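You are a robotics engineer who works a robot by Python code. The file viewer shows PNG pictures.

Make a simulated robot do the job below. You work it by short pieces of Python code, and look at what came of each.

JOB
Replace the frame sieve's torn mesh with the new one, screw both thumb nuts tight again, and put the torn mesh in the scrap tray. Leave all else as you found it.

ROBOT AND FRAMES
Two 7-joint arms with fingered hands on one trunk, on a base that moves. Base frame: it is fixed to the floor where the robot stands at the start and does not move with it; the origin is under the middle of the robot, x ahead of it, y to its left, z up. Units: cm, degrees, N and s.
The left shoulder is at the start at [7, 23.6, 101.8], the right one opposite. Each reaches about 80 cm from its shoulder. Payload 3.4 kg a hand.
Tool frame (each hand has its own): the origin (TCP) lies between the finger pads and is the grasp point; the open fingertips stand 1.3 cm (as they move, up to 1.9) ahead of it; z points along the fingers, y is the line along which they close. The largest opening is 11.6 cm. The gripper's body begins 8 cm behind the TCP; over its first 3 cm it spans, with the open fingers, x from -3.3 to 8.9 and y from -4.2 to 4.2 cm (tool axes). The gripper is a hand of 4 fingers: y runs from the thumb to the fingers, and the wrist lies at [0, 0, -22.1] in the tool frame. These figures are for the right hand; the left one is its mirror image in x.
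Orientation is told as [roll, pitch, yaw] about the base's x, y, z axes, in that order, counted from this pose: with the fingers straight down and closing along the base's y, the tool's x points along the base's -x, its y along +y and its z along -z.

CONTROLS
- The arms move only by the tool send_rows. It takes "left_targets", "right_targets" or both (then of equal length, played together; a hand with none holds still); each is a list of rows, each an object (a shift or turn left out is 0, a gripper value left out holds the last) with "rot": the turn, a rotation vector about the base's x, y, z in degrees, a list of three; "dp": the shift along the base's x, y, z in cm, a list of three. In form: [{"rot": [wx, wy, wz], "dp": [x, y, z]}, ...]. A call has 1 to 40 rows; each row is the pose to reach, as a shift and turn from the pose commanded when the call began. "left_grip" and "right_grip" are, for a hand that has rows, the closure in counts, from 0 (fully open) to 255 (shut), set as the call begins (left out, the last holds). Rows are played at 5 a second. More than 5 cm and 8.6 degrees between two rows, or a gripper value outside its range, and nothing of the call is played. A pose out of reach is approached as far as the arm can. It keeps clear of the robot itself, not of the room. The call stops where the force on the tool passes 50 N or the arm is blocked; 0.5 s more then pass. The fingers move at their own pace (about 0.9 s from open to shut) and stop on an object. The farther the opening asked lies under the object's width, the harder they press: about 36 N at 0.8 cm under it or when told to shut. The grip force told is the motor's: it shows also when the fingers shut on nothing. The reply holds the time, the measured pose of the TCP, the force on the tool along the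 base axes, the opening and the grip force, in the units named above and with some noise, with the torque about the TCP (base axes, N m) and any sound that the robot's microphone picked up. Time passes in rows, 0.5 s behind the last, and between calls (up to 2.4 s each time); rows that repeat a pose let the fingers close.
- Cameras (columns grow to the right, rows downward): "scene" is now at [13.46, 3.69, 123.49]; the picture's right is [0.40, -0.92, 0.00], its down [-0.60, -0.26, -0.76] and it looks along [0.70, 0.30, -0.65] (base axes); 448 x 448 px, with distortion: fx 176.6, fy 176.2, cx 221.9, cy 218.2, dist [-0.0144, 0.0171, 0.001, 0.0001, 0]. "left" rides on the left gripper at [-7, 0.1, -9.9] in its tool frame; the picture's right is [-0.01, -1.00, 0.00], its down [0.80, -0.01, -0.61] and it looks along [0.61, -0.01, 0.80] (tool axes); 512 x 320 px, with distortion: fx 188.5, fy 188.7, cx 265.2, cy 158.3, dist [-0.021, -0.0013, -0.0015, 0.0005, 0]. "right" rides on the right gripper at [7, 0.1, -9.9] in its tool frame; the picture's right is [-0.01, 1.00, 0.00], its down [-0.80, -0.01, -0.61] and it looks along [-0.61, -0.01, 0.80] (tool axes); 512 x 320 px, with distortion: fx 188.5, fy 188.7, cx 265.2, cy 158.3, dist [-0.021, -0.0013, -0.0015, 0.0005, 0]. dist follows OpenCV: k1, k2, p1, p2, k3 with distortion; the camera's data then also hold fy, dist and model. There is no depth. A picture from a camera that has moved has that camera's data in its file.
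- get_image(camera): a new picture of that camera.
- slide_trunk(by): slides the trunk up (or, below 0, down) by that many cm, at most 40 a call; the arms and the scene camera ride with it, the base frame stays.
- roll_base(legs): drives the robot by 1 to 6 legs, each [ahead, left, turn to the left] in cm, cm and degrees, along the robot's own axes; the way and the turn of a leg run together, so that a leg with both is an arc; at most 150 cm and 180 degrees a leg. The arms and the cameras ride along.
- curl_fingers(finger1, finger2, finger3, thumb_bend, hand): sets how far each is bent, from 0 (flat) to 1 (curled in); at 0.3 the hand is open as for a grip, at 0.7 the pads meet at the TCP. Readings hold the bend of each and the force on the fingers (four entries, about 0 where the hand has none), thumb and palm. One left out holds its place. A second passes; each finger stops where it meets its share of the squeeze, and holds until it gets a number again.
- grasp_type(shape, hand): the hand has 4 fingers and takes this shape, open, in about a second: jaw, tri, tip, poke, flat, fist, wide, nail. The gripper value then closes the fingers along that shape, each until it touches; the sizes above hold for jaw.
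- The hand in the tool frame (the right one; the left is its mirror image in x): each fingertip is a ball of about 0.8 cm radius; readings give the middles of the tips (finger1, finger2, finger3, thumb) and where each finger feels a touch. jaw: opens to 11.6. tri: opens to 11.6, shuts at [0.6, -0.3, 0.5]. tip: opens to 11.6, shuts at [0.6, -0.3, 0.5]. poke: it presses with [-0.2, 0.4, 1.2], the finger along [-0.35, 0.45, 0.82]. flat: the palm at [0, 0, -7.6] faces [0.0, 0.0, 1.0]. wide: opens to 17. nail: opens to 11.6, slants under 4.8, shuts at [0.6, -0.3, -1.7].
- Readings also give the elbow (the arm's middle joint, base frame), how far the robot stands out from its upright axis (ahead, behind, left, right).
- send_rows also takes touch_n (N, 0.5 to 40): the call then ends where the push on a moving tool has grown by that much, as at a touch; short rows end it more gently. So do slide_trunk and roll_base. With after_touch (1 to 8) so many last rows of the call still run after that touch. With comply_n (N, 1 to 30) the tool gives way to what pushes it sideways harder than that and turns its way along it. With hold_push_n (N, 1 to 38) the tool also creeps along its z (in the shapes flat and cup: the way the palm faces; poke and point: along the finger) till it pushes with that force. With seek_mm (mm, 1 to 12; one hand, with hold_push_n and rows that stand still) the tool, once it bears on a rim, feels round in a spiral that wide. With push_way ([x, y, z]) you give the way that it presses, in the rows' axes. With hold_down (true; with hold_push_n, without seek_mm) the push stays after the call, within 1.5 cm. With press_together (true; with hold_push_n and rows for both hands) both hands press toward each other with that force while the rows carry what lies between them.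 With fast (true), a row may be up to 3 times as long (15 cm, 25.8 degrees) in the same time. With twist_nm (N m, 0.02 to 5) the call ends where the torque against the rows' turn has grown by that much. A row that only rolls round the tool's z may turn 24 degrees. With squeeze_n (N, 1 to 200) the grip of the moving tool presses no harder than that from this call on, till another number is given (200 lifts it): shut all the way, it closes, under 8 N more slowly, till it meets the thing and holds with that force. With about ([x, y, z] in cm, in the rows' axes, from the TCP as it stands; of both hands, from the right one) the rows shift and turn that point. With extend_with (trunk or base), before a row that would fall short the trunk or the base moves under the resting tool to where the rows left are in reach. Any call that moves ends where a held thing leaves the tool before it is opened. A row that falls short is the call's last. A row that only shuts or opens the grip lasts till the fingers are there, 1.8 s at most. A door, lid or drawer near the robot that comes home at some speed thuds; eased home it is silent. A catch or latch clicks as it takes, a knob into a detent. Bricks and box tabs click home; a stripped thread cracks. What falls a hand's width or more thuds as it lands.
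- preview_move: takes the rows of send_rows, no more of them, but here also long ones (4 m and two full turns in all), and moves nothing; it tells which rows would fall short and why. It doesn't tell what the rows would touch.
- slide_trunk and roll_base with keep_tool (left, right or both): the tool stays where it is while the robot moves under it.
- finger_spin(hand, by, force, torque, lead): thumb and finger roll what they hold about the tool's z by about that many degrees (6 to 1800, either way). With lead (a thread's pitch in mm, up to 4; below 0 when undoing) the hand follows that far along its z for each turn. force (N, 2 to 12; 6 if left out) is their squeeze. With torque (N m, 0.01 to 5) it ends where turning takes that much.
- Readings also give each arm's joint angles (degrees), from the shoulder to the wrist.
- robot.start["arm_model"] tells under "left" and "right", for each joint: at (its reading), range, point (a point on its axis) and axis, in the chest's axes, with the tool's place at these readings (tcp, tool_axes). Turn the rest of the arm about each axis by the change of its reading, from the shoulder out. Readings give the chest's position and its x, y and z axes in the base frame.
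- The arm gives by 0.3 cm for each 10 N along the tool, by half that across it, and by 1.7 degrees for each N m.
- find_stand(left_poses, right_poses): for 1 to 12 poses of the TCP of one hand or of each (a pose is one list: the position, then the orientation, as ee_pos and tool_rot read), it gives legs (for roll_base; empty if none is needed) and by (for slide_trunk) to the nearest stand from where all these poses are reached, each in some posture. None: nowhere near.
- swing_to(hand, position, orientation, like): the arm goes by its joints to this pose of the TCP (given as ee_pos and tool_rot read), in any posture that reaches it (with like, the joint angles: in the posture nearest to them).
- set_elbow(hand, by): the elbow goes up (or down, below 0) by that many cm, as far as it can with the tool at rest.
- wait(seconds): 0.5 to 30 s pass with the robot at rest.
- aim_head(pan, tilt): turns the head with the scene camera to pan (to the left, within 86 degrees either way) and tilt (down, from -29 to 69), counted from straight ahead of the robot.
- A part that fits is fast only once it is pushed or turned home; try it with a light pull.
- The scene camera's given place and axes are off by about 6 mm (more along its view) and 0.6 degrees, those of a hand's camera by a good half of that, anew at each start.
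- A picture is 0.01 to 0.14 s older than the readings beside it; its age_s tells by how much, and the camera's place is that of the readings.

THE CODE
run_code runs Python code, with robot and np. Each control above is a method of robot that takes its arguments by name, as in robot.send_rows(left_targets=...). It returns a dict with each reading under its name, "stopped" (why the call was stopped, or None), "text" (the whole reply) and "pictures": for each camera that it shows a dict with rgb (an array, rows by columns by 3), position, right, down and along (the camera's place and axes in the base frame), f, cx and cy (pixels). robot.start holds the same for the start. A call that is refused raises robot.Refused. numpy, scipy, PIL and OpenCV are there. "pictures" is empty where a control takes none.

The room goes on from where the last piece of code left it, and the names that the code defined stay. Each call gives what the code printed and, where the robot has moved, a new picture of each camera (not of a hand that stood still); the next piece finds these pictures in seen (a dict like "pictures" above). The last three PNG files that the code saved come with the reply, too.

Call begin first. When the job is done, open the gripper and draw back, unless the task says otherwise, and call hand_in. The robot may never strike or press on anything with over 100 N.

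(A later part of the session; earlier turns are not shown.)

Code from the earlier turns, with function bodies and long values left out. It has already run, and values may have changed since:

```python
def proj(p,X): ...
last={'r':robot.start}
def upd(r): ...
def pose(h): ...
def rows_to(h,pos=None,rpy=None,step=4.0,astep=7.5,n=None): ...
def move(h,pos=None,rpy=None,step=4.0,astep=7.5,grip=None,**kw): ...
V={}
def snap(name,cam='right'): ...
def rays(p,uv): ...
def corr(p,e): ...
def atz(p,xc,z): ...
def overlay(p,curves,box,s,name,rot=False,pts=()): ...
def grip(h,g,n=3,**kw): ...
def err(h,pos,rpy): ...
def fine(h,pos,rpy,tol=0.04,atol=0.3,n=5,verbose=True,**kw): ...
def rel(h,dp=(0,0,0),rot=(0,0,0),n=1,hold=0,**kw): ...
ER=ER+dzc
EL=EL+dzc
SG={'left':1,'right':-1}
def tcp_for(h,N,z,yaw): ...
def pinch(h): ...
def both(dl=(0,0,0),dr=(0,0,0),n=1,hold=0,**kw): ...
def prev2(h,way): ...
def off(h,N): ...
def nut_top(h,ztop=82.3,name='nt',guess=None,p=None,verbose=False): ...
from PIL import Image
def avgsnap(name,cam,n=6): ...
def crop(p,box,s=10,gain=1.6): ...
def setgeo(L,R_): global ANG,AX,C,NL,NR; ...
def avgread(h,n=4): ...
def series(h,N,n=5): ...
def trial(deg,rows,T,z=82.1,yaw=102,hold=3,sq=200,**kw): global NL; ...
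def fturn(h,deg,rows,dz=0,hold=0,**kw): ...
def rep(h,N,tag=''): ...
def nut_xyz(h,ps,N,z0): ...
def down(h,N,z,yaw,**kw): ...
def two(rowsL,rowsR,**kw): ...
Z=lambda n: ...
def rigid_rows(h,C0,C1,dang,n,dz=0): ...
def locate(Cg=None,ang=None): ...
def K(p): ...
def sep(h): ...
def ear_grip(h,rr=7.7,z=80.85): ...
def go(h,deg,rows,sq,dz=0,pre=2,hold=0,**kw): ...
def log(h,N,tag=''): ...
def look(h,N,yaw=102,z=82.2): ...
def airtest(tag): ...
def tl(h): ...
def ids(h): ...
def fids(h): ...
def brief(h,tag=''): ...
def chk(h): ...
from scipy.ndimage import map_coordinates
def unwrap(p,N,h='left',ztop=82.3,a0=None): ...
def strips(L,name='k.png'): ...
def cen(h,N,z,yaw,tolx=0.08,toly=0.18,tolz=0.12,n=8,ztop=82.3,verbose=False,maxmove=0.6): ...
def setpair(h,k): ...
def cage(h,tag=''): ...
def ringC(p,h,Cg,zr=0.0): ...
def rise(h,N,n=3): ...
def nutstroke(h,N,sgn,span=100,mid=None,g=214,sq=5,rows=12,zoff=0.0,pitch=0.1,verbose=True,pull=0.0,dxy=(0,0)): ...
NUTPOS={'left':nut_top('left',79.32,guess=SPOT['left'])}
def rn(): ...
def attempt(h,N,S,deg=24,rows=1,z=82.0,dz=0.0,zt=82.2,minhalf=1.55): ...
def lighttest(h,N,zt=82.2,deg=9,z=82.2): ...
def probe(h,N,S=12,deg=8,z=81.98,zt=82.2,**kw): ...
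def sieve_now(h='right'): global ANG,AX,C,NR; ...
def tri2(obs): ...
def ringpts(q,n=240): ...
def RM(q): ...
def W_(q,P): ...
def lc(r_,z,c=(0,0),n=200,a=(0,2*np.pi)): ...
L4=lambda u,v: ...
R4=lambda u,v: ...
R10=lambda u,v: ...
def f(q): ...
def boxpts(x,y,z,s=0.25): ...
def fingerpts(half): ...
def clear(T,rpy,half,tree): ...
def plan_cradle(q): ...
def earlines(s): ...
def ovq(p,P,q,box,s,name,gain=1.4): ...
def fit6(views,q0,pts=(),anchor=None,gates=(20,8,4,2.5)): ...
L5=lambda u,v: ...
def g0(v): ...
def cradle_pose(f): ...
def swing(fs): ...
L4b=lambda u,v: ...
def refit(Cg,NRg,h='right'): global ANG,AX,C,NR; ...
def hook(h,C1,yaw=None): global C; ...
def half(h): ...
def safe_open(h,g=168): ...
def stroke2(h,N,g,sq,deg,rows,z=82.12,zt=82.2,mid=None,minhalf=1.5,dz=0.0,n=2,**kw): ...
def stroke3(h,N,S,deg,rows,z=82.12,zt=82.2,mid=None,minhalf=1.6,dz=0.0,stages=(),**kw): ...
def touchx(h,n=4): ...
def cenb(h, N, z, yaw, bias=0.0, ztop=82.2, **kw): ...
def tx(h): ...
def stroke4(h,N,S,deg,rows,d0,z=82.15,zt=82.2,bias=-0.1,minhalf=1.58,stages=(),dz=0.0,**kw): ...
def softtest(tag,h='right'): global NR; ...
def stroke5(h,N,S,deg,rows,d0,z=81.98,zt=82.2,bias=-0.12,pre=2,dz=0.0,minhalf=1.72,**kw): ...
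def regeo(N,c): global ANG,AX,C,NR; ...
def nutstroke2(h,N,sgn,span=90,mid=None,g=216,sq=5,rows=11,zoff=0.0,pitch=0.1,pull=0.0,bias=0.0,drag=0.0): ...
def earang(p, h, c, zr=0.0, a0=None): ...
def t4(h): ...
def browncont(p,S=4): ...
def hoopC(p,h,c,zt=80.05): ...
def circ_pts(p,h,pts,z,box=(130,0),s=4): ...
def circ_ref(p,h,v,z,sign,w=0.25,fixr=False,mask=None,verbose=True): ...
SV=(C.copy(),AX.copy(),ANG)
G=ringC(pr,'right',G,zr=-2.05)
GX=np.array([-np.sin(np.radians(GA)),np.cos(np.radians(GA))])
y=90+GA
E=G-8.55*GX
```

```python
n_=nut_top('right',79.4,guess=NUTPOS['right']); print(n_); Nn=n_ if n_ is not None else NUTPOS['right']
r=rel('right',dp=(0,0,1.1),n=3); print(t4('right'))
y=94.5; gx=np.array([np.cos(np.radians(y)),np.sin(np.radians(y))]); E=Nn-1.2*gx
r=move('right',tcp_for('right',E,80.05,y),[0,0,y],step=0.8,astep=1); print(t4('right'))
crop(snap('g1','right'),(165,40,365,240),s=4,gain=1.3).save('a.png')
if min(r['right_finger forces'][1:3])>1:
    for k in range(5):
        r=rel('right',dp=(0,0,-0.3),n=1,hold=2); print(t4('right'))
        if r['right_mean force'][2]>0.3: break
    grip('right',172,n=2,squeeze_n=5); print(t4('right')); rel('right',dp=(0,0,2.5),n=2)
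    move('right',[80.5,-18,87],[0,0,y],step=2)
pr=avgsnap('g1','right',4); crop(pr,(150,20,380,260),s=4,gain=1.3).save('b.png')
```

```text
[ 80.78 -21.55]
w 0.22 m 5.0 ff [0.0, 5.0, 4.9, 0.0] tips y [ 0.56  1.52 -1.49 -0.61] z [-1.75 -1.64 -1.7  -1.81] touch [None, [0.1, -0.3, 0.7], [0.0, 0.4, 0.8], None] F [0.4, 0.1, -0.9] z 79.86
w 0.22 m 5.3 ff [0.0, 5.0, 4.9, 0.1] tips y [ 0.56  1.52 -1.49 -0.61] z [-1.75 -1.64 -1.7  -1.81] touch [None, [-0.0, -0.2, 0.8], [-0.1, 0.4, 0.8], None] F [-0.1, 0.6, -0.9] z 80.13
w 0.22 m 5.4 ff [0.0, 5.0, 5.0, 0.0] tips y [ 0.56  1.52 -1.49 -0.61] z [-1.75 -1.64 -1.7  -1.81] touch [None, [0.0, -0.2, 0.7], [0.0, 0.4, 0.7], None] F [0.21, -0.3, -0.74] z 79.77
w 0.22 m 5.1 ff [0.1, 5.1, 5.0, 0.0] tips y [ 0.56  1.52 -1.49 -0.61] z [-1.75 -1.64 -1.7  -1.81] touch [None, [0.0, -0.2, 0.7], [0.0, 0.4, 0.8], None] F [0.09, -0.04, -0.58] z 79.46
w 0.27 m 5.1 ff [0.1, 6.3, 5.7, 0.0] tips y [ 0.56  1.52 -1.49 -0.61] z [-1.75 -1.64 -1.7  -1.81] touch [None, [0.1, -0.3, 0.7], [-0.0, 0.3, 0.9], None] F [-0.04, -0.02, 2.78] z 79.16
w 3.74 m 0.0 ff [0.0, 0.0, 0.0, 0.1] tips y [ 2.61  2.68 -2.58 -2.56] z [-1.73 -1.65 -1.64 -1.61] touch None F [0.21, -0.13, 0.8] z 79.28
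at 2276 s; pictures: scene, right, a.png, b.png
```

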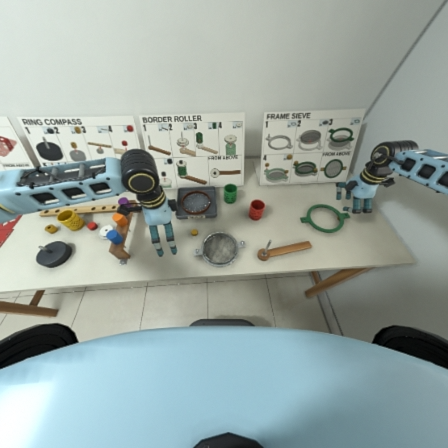

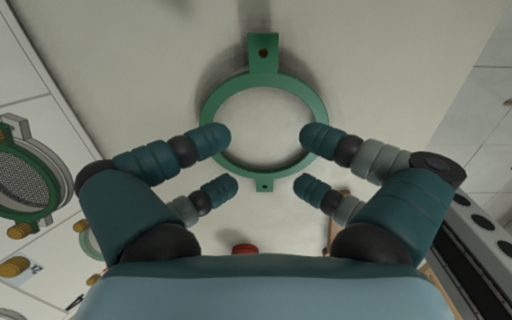

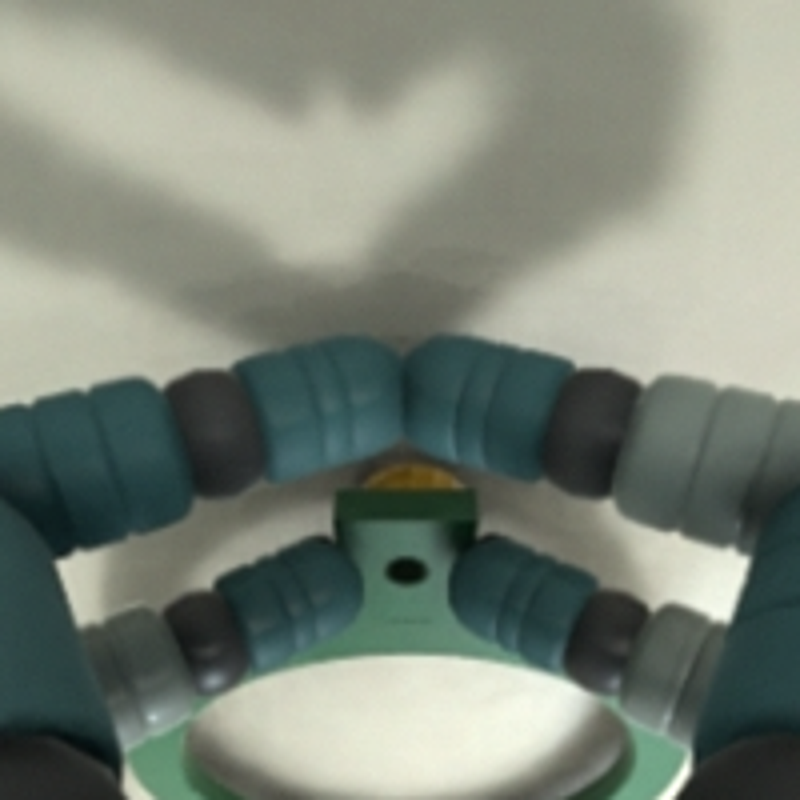

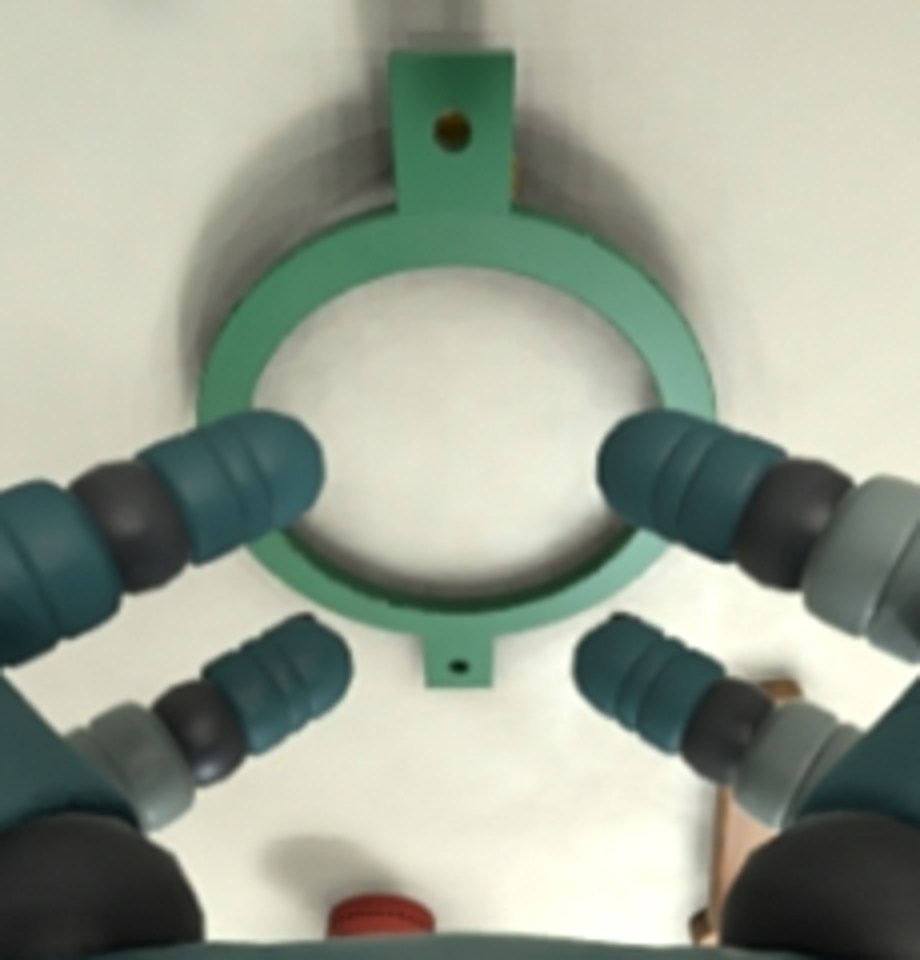

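```python
move('right',[79,-12,94],[0,0,97],step=3)
upd(robot.grasp_type(shape='wide',hand='right')); grip('right',30,n=2,squeeze_n=5); setpair('right',0)
C,AX,ANG=SV[0].copy(),SV[1].copy(),SV[2]; y=90+ANG
move('right',[72,22,94],[0,0,y],step=3.5)
SVW=[]
for k,P_ in enumerate(([67.2,24.5,87],[66.9,26.0,83.5],[66.55,28.35,82.0])):
    move('right',P_,[0,0,y],step=2); SVW.append(avgsnap(f'st{k}','right',5))
SL0=C+8.345*AX; SR0=C-8.345*AX
ims=[]
for p in SVW:
    Q=corr(p,ER); row=[]
    for S_ in (SR0,SL0):
        u=proj(Q,np.array([[*S_,80.2]]))[0]; b=(int(u[0])-20,int(u[1])-20,int(u[0])+20,int(u[1])+20); print(b)
        overlay(Q,[np.c_[S_+lc(0.3,0,n=16)[:,:2],np.full(16,81.25)],np.c_[S_+lc(0.3,0,n=16)[:,:2],np.full(16,78.85)]],b,9,'t.png'); row.append(np.array(Image.open('t.png')))
    ims.append(np.vstack(row))
Image.fromarray(np.hstack(ims)).save('a.png')
```

```text
(243, 35, 283, 75)
(245, 173, 285, 213)
(242, 16, 282, 56)
(243, 187, 283, 227)
(240, -35, 280, 5)
(244, 186, 284, 226)
at 2286 s; pictures: scene, right, t.png, a.png
```

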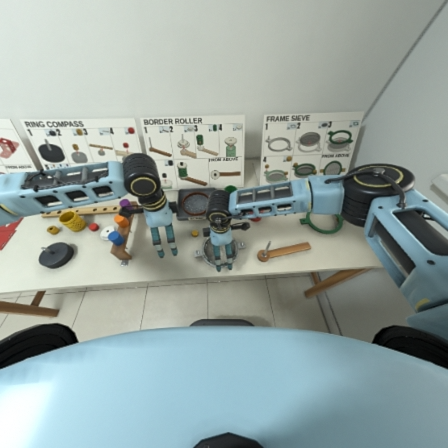

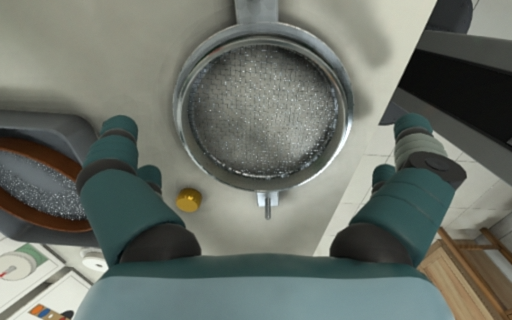

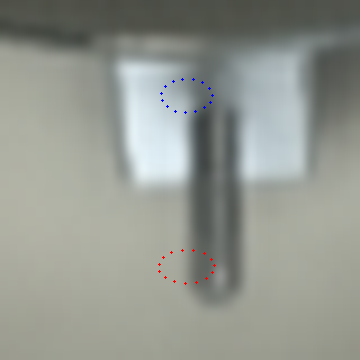

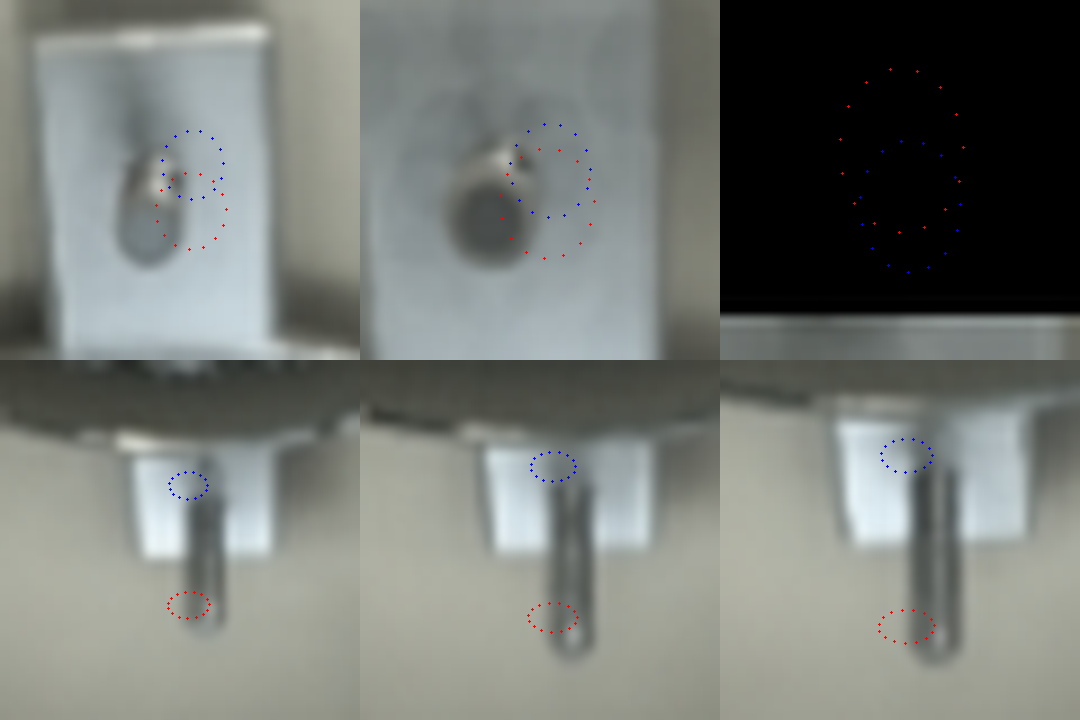

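```python
def px(b,u,v,s=9): return (b[0]+(u+0.5)/s-0.5,b[1]+(v+0.5)/s-0.5)
Qs=[corr(p,ER) for p in SVW]
obR=[(Qs[0],px((243,35),149,235)),(Qs[1],px((242,16),133,227))]; obL=[(Qs[0],px((245,173),205,257)),(Qs[1],px((243,187),212,283)),(Qs[2],px((244,186),216,285))]
print(tri2(obR),tri2(obL))
for z in (81.25,81.45):
    a=[atz(q_,rays(q_,np.array([uv])),z)[0] for q_,uv in obR]; b=[atz(q_,rays(q_,np.array([uv])),z)[0] for q_,uv in obL]; print(z,np.round(a,2).tolist(),np.round(b,2).tolist(),np.linalg.norm(np.mean(a,0)-np.mean(b,0)))
print(circ_ref(SVW[2],'right',[*C,6.2],80.05,0,w=0.2),circ_ref(SVW[1],'right',[*C,6.2],80.05,0,w=0.2))
move('right',[70,24,93],[0,0,y],step=3); move('right',[78,-8,93],[0,0,97],step=3.5); move('right',[80.3,-17.5,86],[0,0,94.5],step=3)
pr=avgsnap('g1','right',4); PRr=corr(pr,ER)
q0=np.r_[Nn+7.35*gx,79.5,-5,0,4.5]; qg=fit6([(pr,PRr)],q0); print(qg); ovq(pr,PRr,qg,(165,10,365,230),4,'a.png')
```

```text
(array([68.3 , 20.19, 81.93]), [np.float64(0.01), np.float64(0.01)]) (array([65.07, 35.81, 82.03]), [np.float64(0.02), np.float64(0.06), np.float64(0.08)])
81.25 [[68.31, 20.31], [68.3, 20.25]] [[64.93, 36.76], [64.89, 37.02], [64.84, 36.81]] 16.92967363177778
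81.45 [[68.31, 20.28], [68.3, 20.23]] [[64.97, 36.52], [64.94, 36.74], [64.89, 36.53]] 16.684948905391266
circle [66.68 28.3   6.14] 100 0.056
circle [66.77 28.38  6.17] 91 0.043
[66.68 28.3   6.14] [66.77 28.38  6.17]
[ 80.25 -14.31  79.65  -2.05   1.71   5.77]
at 2293 s; pictures: scene, right, a.png
```

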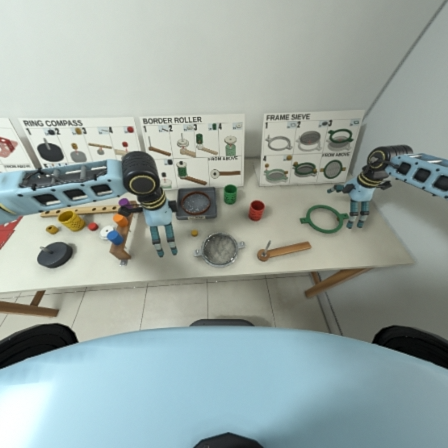

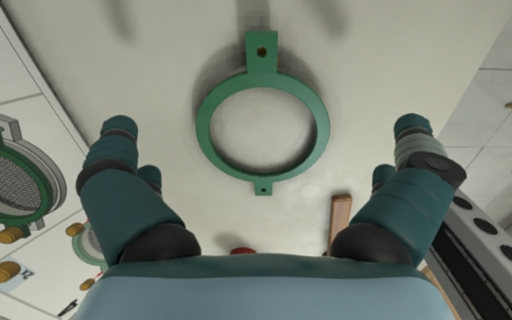

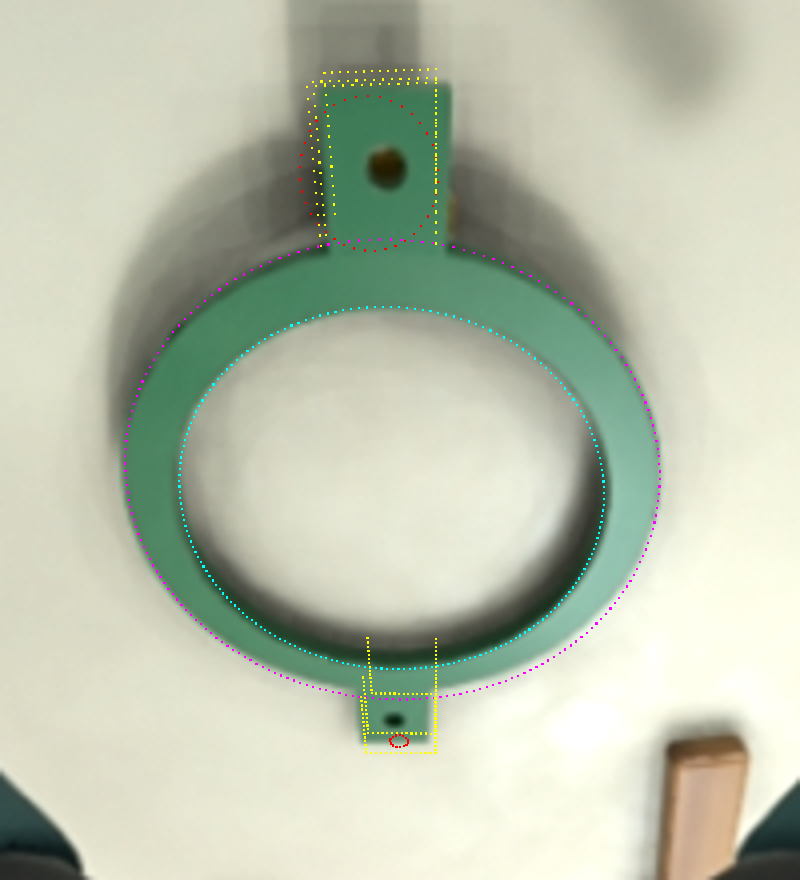

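```python
SR_=np.array([68.30,20.26]); SL_=np.array([64.93,36.6])
hR=atz(PRr,rays(PRr,np.array([px((165,10),386,168,4)])),80.25)[0]; hL=atz(PRr,rays(PRr,np.array([px((165,10),394,720,4)])),78.78)[0]; print(hR,hL,np.linalg.norm(hR-hL))
G=(hR+hL)/2; GA=np.degrees(np.arctan2(hR[0]-hL[0],hL[1]-hR[1])); print(G,GA); y=90+GA
G=(G+qg[:2])/2+[0,0.05]
grip('right',40,n=1,squeeze_n=4)
move('right',[G[0],G[1],81.5],[0,5,y],step=2); move('right',[G[0],G[1],79.2],[0,5,y],step=0.7,touch_n=3); fine('right',[G[0],G[1],79.03],[0,5,y],tol=0.08,atol=0.4,n=4,verbose=False); print(pose('right')[0],t4('right'))
grip('right',72,n=3,squeeze_n=4.5); print(t4('right'))
r=rel('right',dp=(0,0,1.2),n=2,hold=1); print(t4('right'))
p=snap('g1','right'); Image.fromarray(np.hstack([np.array(crop(q_,(140,0,390,250),s=2,gain=1.2)) for q_ in (V['pick'],p)])).save('a.png')
```

```text
[ 80.85 -22.57] [79.57 -5.74] 16.873280390371132
[ 80.21 -14.16] 4.333584787710189
[ 80.4  -14.33  79.01] w 14.29 m 0.0 ff [0.0, 0.0, 0.0, 0.0] tips y [ 7.97  7.9  -7.94 -7.89] z [-0.39 -0.36 -0.44 -0.46] touch None F [0.9, -0.1, 0.1] z 79.01
w 13.48 m 4.5 ff [5.0, 3.3, 3.7, 4.4] tips y [ 7.59  7.33 -7.42 -7.46] z [-0.01 -0.01 -0.02  0.04] touch [[-0.1, -0.8, -0.5], [0.1, -0.6, -0.4], [0.1, 0.8, -0.4], [-0.1, 0.7, -0.5]] F [-0.6, 0.03, 1.08] z 79.24
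w 11.3 m 1.3 ff [1.3, 1.2, 1.3, 1.5] tips y [ 6.29  6.34 -6.53 -6.67] z [0.49 0.54 0.43 0.37] touch [[0.0, 0.0, 0.7], [-0.0, -0.0, 0.7], [0.2, 0.9, -0.6], [-0.1, 0.9, -0.4]] F [3.1, -0.9, 2.6] z 80.39
at 2301 s; pictures: scene, right, a.png
```

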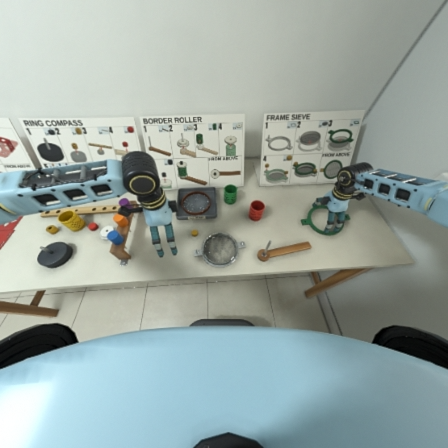

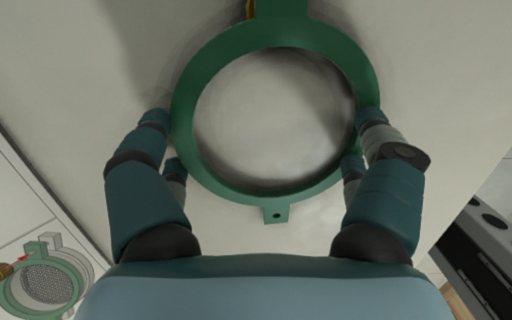

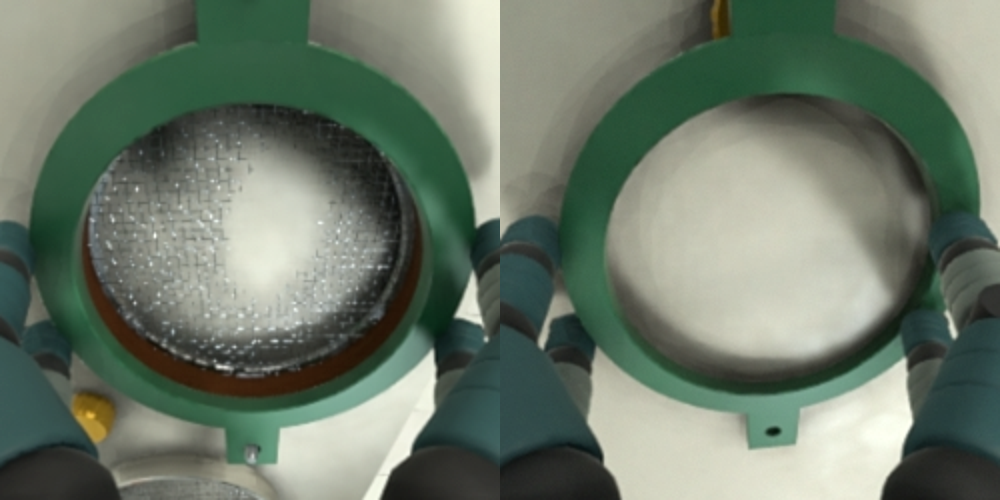

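```python
grip('right',40,n=2,squeeze_n=4); print(t4('right')); rel('right',dp=(0,0,3),n=2); move('right',[80.3,-17,88],[0,0,94.5],step=2)
pr=avgsnap('g1','right',4); crop(pr,(150,0,380,230),s=4,gain=1.3).save('a.png')
print(prev2('left',[([72,20,95],[0,0,90]),([79,-3,95],[0,0,90]),([79,-3,77.5],[0,0,90])]))
```

```text
w 14.44 m 0.0 ff [0.0, 0.0, 0.0, 0.0] tips y [ 8.    8.02 -8.05 -7.86] z [-0.39 -0.42 -0.43 -0.41] touch None F [0.55, 0.08, 1.29] z 80.11
left hand would fall short: row 2, 3 (row 2: joint 2 at its end (1 is at the shoulder); short by 15.5 cm and 0.0 degrees; no clear posture reaches the last pose from here; it does with the base 14.1 cm ahead and -14.1 to the left and the trunk moved by -15.0; with extend_with the robot looks for a place from which the rows are in reach)
left fingertips at the last pose, as now bent (base frame): [[71.5, -1.2, 77.6], [71.5, -5.0, 77.6], [86.4, -4.9, 77.7], [86.3, -1.1, 77.7]]
at 2304 s; pictures: scene, right, a.png
```

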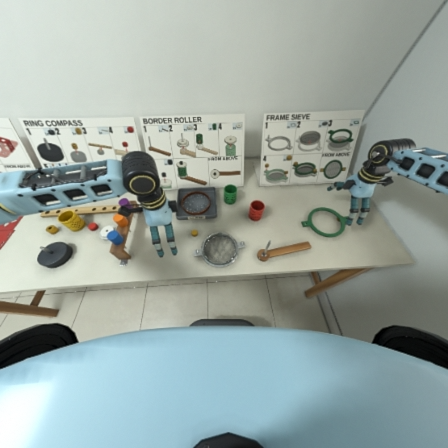

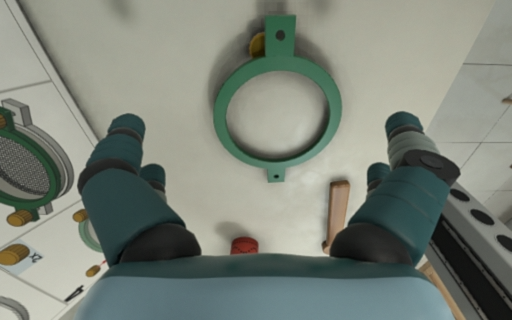

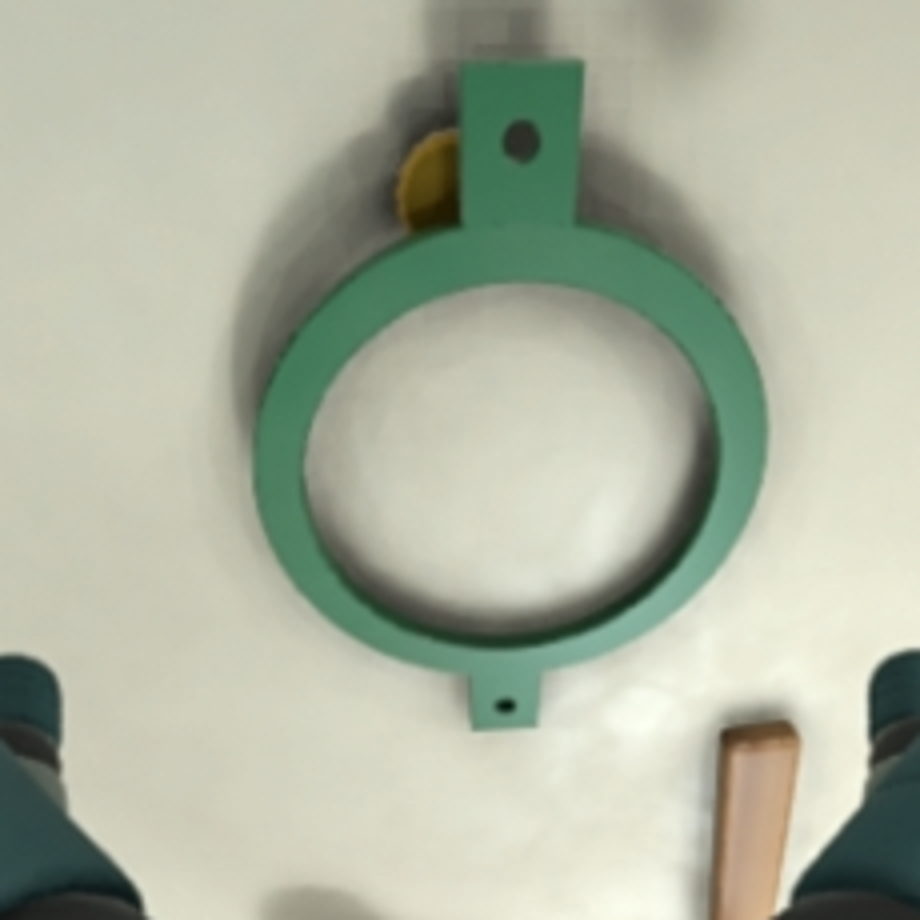

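```python
move('right',[76,-8,96],[0,0,94],step=3); move('right',[74,2,97],[0,0,94],step=3); move('left',[70,40,97],[0,0,94],step=3)
upd(robot.grasp_type(shape='nail',hand='right')); upd(robot.grasp_type(shape='nail',hand='left'))
grip('right',172,n=1,squeeze_n=5); grip('left',172,n=2,squeeze_n=5); setpair('right',2); setpair('left',2)
r=upd(robot.roll_base(legs=[[0,-25,0]])); print(r['robot x, y, heading'],r['stopped'],pose('left')[0],pose('right')[0],r['stands out'])
print(prev2('left',[([76,0,95],[0,0,92]),([78.3,-4,85],[0,0,92]),([78.3,-4,77.5],[0,0,92]),([78.3,-4,93],[0,0,92]),([64.5,38.5,93],[0,0,101]),([64.5,38.5,79.5],[0,0,101])]))
print(prev2('right',[([79.5,-24.5,85],[0,0,92]),([79.5,-24.5,79],[0,0,92]),([79.5,-24.5,93],[0,0,92]),([68.7,18.3,93],[0,0,101]),([68.7,18.3,79.5],[0,0,101])]))
```

```text
[27.21, 1.86, -0.5] None [69.86 14.54 97.35] [ 73.92 -23.55  96.87] [54.8, 26.3, 46.0, 52.3]
every row is in reach
left fingertips at the last pose, as now bent (base frame): [[61.5, 40.0, 81.0], [62.2, 36.2, 81.0], [67.3, 37.2, 81.0], [66.6, 41.0, 81.0]]
right hand would fall short: row 4, 5 (row 4: the arm would meet the other arm; short by 11.7 cm and 2.0 degrees; no clear posture reaches the last pose from here; it does with the base 10.0 cm ahead and 0.0 to the left; it does with the tool turned by [6.0, -29.0, 0.0] degrees about the base axes; with extend_with the robot looks for a place from which the rows are in reach)
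right fingertips at the last pose, as now bent (base frame): [[66.4, 16.0, 81.2], [65.6, 19.8, 81.2], [70.7, 20.8, 81.2], [71.5, 17.1, 81.2]]
at 2317 s; pictures: scene, right, left
```

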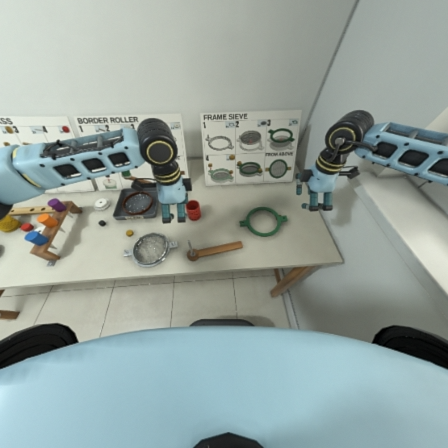

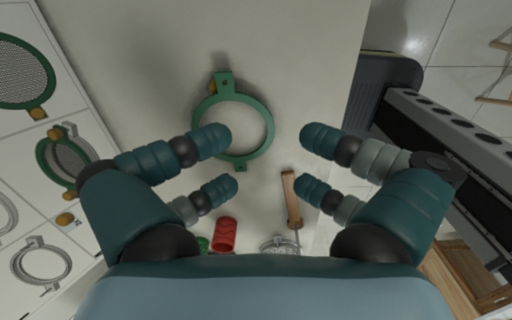

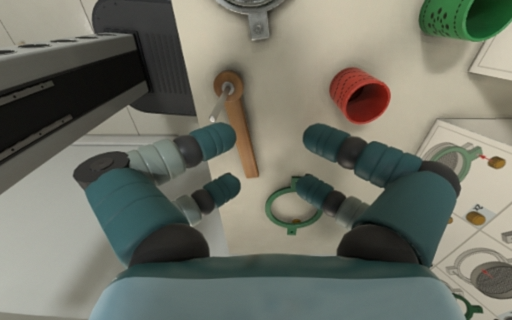

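```python
def topview(p,h,c,z,w=1.6,n=65):
    q_=corr(p,EL if h=='left' else ER); g=np.linspace(-w,w,n); X,Y=np.meshgrid(g,g); u=proj(q_,np.c_[c[0]+X.ravel(),c[1]+Y.ravel(),np.full(X.size,z)])
    return np.stack([map_coordinates(p['rgb'][...,k].astype(float),[u[:,1],u[:,0]],order=3,mode='nearest').reshape(n,n) for k in range(3)],-1),X,Y
def hole(p,h,c,z):
    c=np.array(c,float)
    for w in (0.85,0.7,0.62):
        I,X,Y=topview(p,h,c,z); Rr=np.hypot(X,Y); gr=I[...,1]; ref=np.median(gr[(Rr>0.6)&(Rr<0.85)]); d=np.clip((ref-gr)/ref-0.15,0,0.25)*(Rr<w)
        c=c+[(d*X).sum()/d.sum(),(d*Y).sum()/d.sum()]
    return c
move('right',[79.3,-24.8,86],[0,0,92],step=3); move('left',[76,-1,95],[0,0,92],step=3); move('left',[78.3,-3.6,85],[0,0,92],step=3)
pr=avgsnap('g1','right',4); pl=avgsnap('g2','left',4)
crop(pr,(185,40,345,200),s=5,gain=1.3).save('a.png'); crop(pl,(185,40,345,200),s=5,gain=1.3).save('b.png')
print(pose('left')[0],pose('right')[0])
```

```text
[78.34 -3.6  84.68] [ 79.18 -24.61  85.97]
at 2321 s; pictures: scene, right, left, a.png, b.png
```

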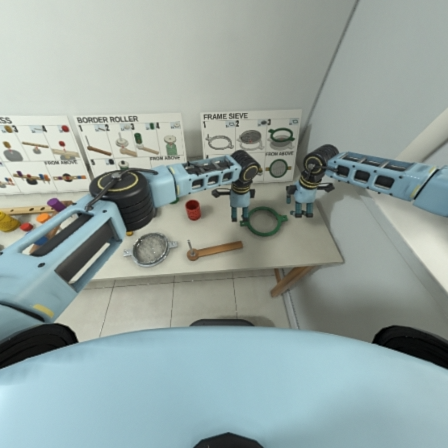

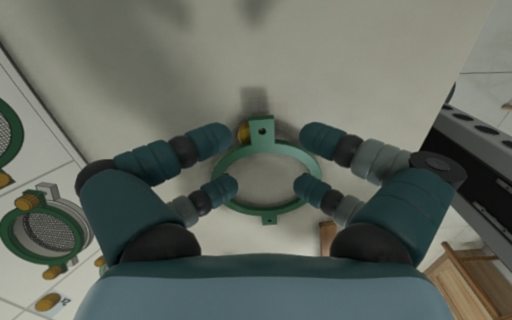

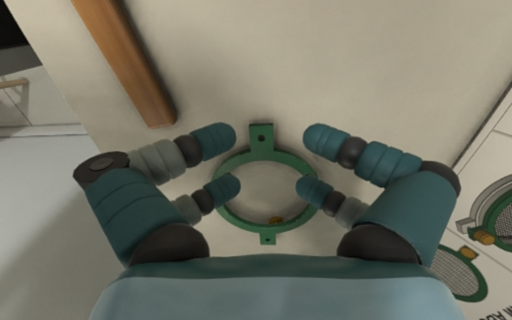

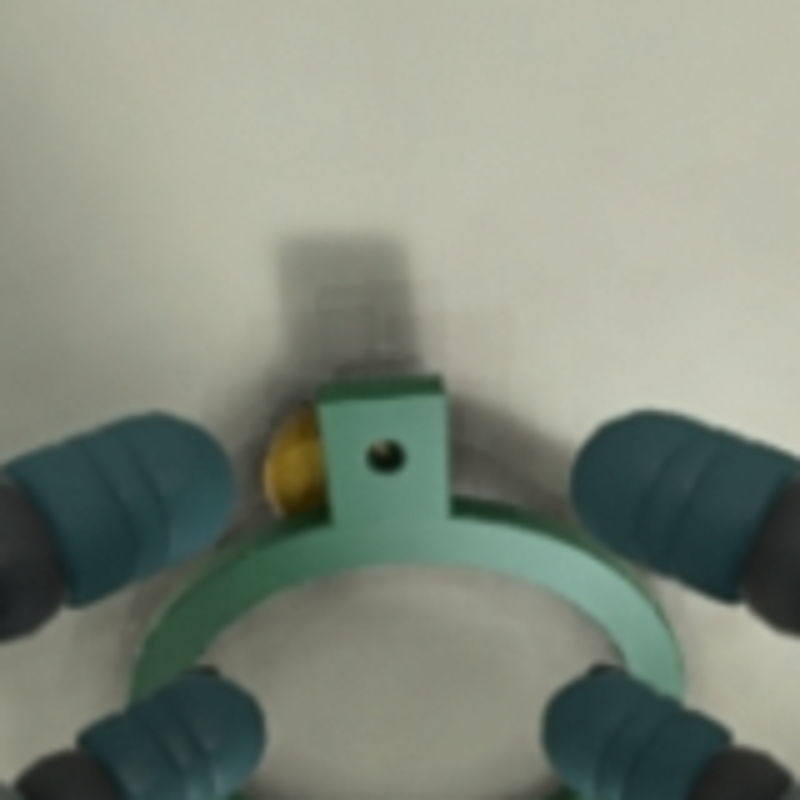

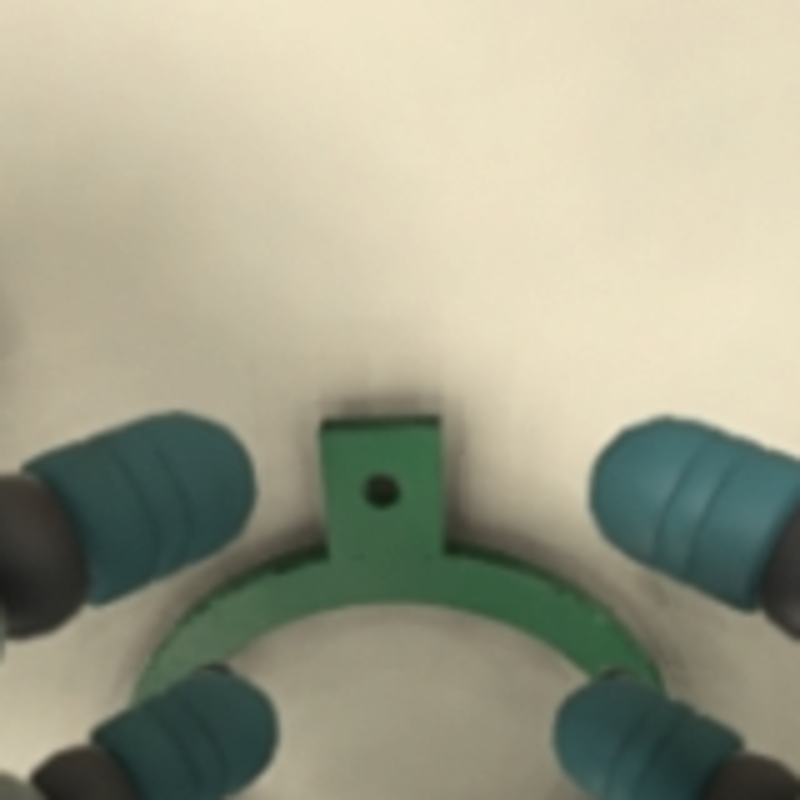

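```python
def pix2(p,h,uv,z):
    q_=corr(p,EL if h=='left' else ER); return atz(q_,rays(q_,np.array([uv],float)),z)[0]
HR=hole(pr,'right',pix2(pr,'right',px((185,40),385,457,5),80.25),80.25); HL=hole(pl,'left',pix2(pl,'left',px((185,40),381,491,5),78.8),78.8); print(HR,HL,np.linalg.norm(HR-HL))
gx=(HL-HR)/np.linalg.norm(HL-HR); y=np.degrees(np.arctan2(gx[1],gx[0])); print(y)
def both_to(TL,TR,yaw,step=1.0,astep=4,**kw):
    a=rows_to('left',TL,[0,0,yaw],step,astep); b=rows_to('right',TR,[0,0,yaw],step,astep); n=max(len(a),len(b))
    return two(rows_to('left',TL,[0,0,yaw],n=n),rows_to('right',TR,[0,0,yaw],n=n),**kw)
def both_fine(TL,TR,yaw,tol=0.08,n=4):
    for i in range(n):
        a,ra=err('left',TL,[0,0,yaw]); b,rb=err('right',TR,[0,0,yaw])
        if max(np.linalg.norm(a),np.linalg.norm(b))<tol and max(np.linalg.norm(ra),np.linalg.norm(rb))<0.6: break
        two([{'dp':(a*(np.linalg.norm(a)>=tol)).tolist(),'rot':ra.tolist()}]*2,[{'dp':(b*(np.linalg.norm(b)>=tol)).tolist(),'rot':rb.tolist()}]*2)
both_to(tcp_for('left',HL+0.15*gx,79.0,y),tcp_for('right',HR-0.15*gx,80.5,y),y,step=1.5,touch_n=3)
pr=avgsnap('g1','right',3); pl=avgsnap('g2','left',3); HR=hole(pr,'right',HR,80.25); HL=hole(pl,'left',HL,78.8); print(HR,HL,np.linalg.norm(HR-HL))
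TL=tcp_for('left',HL+0.15*gx,77.7,y); TR=tcp_for('right',HR-0.15*gx,79.15,y)
both_to(TL,TR,y,step=0.6,touch_n=3); both_fine(TL,TR,y); print(t4('left')); print(t4('right'))
pr=avgsnap('g1','right',3); pl=avgsnap('g2','left',3); print(off('right',hole(pr,'right',HR,80.25)),off('left',hole(pl,'left',HL,78.8)))
Image.fromarray(np.hstack([np.array(crop(p,(205,130,325,240),s=5,gain=1.4)) for p in (pl,pr)])).save('a.png')
```

```text
[ 79.42 -22.65] [77.96 -6.3 ] 16.40822935298138
95.09766249904641
[ 79.51 -22.54] [78.01 -6.46] 16.156280381886127
w 3.79 m 0.0 ff [0.1, 0.0, 0.0, 0.0] tips y [ 2.66  2.59 -2.56 -2.59] z [-1.54 -1.69 -1.67 -1.55] touch None F [-0.2, -0.2, 0.9] z 77.69
w 3.75 m 0.1 ff [0.0, 0.0, 0.1, 0.0] tips y [ 2.61  2.59 -2.56 -2.56] z [-1.61 -1.69 -1.62 -1.6 ] touch None F [0.0, -0.1, -0.9] z 79.11
[-0.12 -0.05] [ 0.1  -0.03]
at 2329 s; pictures: scene, right, left, a.png
```

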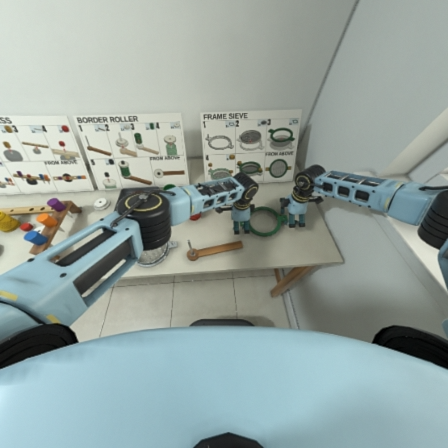

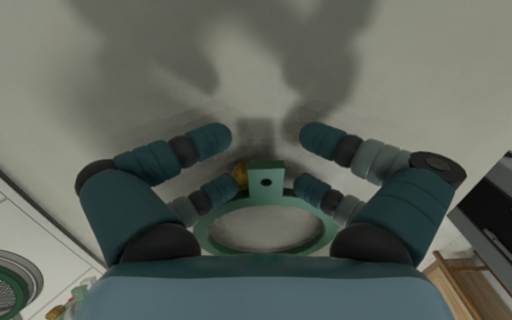

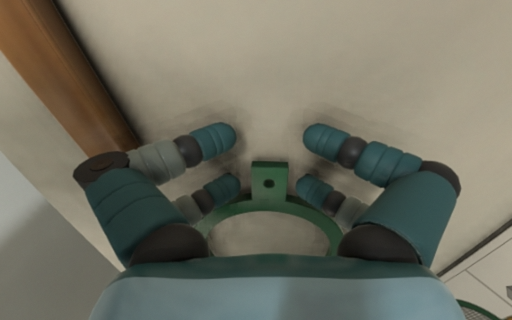

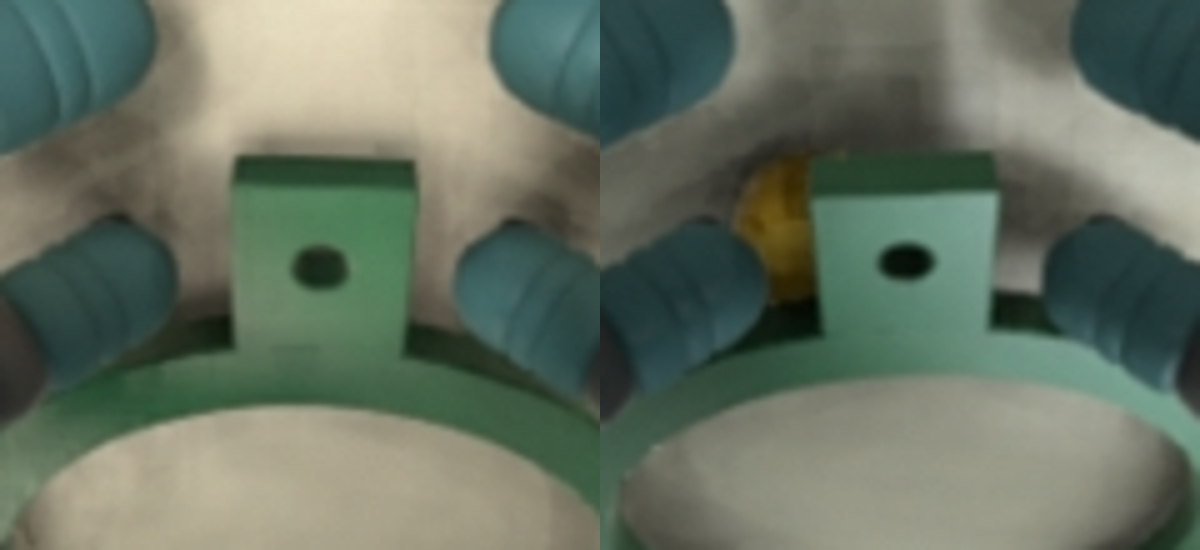

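```python
def t2():
    r=last['r']; s=''
    for h in ('left','right'):
        s+=f"{h[0].upper()} z {pose(h)[0][2]:.2f} half {half(h):.2f} ff {r[h+'_finger forces'][1:3]} {tx(h)} F {r.get(h+'_mean force') or r[h+'_ft_force']} | "
    return s
r=two(Z(5),Z(5),left_grip=255,right_grip=255,squeeze_n=5); print(t2())
r=both((0,0,0.8),(0,0,0.3),n=2,hold=2); print(t2())
r=both((0,0,1.3),(0,0,0.35),n=3,hold=3); print(t2())
pr=avgsnap('g1','right',2); pl=avgsnap('g2','left',2)
Image.fromarray(np.hstack([np.array(crop(p,(205,130,325,240),s=5,gain=1.4)) for p in (pl,pr)])).save('a.png')
```

```text
L z 77.79 half 1.52 ff [4.0, 3.9] [[-0.06, -0.4, 0.84], [0.15, 0.31, 0.67]] F [0.16, 0.05, 1.25] | R z 79.31 half 1.46 ff [5.4, 5.1] [[-0.04, -0.23, 0.79], [0.11, 0.31, 0.73]] F [-0.06, 0.14, 0.9] | 
L z 78.42 half 1.54 ff [2.1, 2.3] [[-0.24, -0.37, 0.77], [-0.01, 0.34, 0.81]] F [-0.16, -0.93, -0.43] | R z 79.36 half 1.46 ff [3.8, 3.6] [[-0.07, -0.22, 0.86], [0.16, 0.28, 0.76]] F [0.17, 0.91, -0.16] | 
L z 79.75 half 1.54 ff [2.3, 2.2] [[0.02, -0.35, 0.85], [-0.27, 0.3, 0.76]] F [-0.22, 1.24, -0.56] | R z 79.71 half 1.46 ff [3.5, 3.6] [[0.12, -0.27, 0.84], [-0.16, 0.38, 0.87]] F [-0.01, -1.11, -0.32] |
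at 2334 s; pictures: scene, right, left, a.png
```

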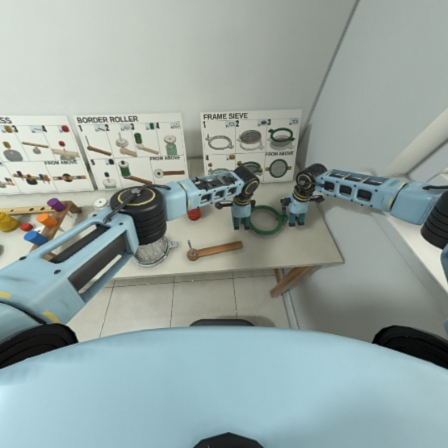

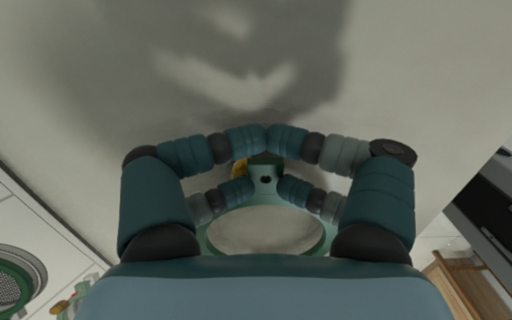

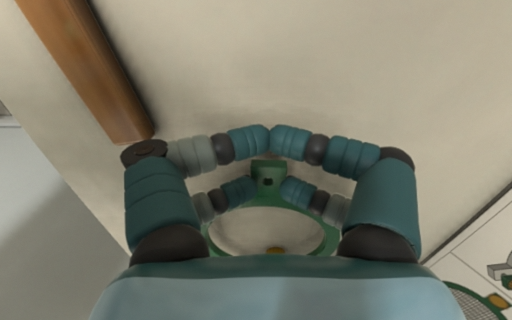

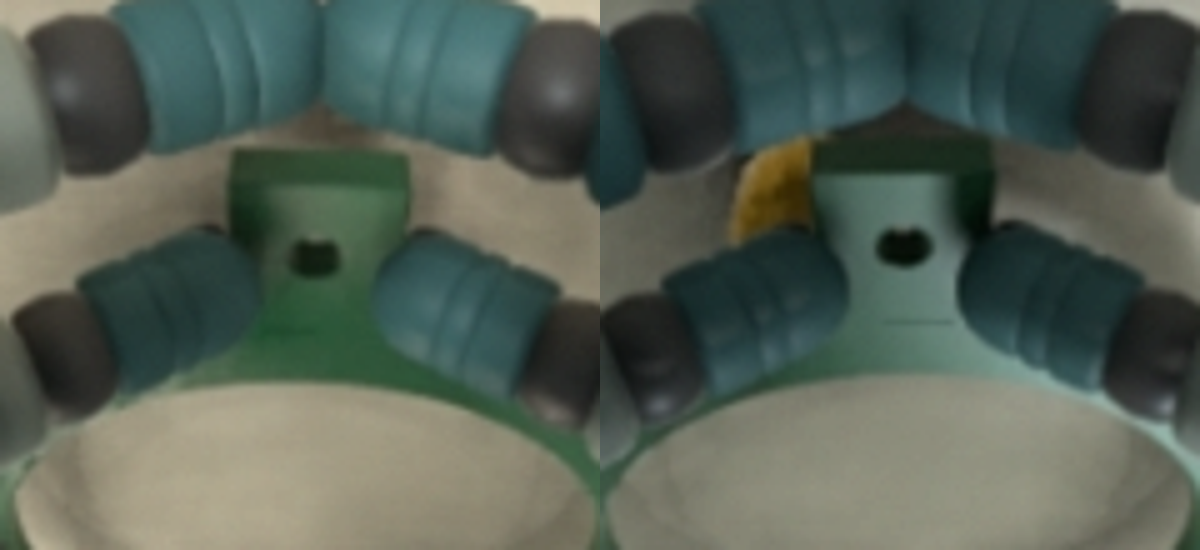

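```python
def inhand():
    out=[]
    for h in ('left','right'):
        p=snap('ih_'+h,h); P_,R_=pose(h); z=P_[2]+1.1; c=pinch(h)[:2]
        if h in HIN: c=(P_+R_@np.r_[HIN[h][0]+SG[h]*1.9,HIN[h][1],0])[:2]
        c=hole(p,h,c,z); HIN[h]=off(h,c); out.append(HIN[h].round(2).tolist())
    return out
HIN={'left':np.array([-0.1,0.]),'right':np.array([0.1,0.])}
r=two(Z(2),Z(2),left_grip=255,right_grip=255,squeeze_n=7.9); print(t2(),inhand())
for d in ((0,5,0.5),(3,0,0),(-3,-5,0),(0,6,0)):
    r=both(d,d,n=4); print(t2(),inhand())
    if min(r['left_finger forces'][1:3]+r['right_finger forces'][1:3])<1: break
Image.fromarray(np.hstack([np.array(crop(V['ih_'+h],(205,130,325,240),s=5,gain=1.4)) for h in ('left','right')])).save('a.png')
```

```text
L z 79.74 half 1.54 ff [4.4, 4.4] [[-0.01, -0.33, 0.73], [-0.21, 0.34, 0.89]] F [0.01, 1.16, -0.44] | R z 79.71 half 1.46 ff [6.2, 6.2] [[0.07, -0.26, 0.69], [-0.04, 0.26, 0.77]] F [0.12, -0.9, -0.4] |  [[-0.01, 0.11], [0.24, 0.09]]
L z 80.12 half 1.54 ff [4.5, 4.9] [[-0.14, -0.41, 0.82], [0.01, 0.33, 0.79]] F [0.1, -0.3, -1.4] | R z 80.18 half 1.50 ff [6.4, 6.4] [[0.03, -0.34, 0.8], [0.07, 0.25, 0.87]] F [0.4, 1.4, 0.2] |  [[-0.01, 0.15], [0.38, 0.18]]
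L z 80.15 half 1.54 ff [4.6, 5.5] [[-0.18, -0.32, 0.86], [0.09, 0.31, 0.68]] F [-0.1, 2.4, -0.6] | R z 80.25 half 1.50 ff [6.1, 6.4] [[-0.02, -0.37, 0.74], [0.22, 0.19, 0.83]] F [0.6, -3.3, -0.4] |  [[-0.04, 0.15], [0.28, 0.41]]
L z 80.24 half 1.54 ff [5.3, 5.2] [[-0.05, -0.43, 0.75], [0.08, 0.3, 0.88]] F [-0.2, 1.8, 0.5] | R z 80.26 half 1.50 ff [6.6, 6.6] [[0.13, -0.4, 0.79], [0.0, 0.29, 0.88]] F [-0.1, -1.5, -0.1] |  [[-0.06, 0.23], [0.14, 0.7]]
L z 80.14 half 1.54 ff [4.9, 5.1] [[-0.09, -0.29, 0.79], [0.04, 0.27, 0.79]] F [-0.2, 1.7, -0.4] | R z 80.21 half 1.50 ff [6.5, 6.3] [[0.02, -0.42, 0.8], [0.05, 0.2, 0.83]] F [-0.2, -1.1, 0.5] |  [[-0.09, 0.16], [0.61, 0.93]]
at 2340 s; pictures: scene, right, left, a.png
```

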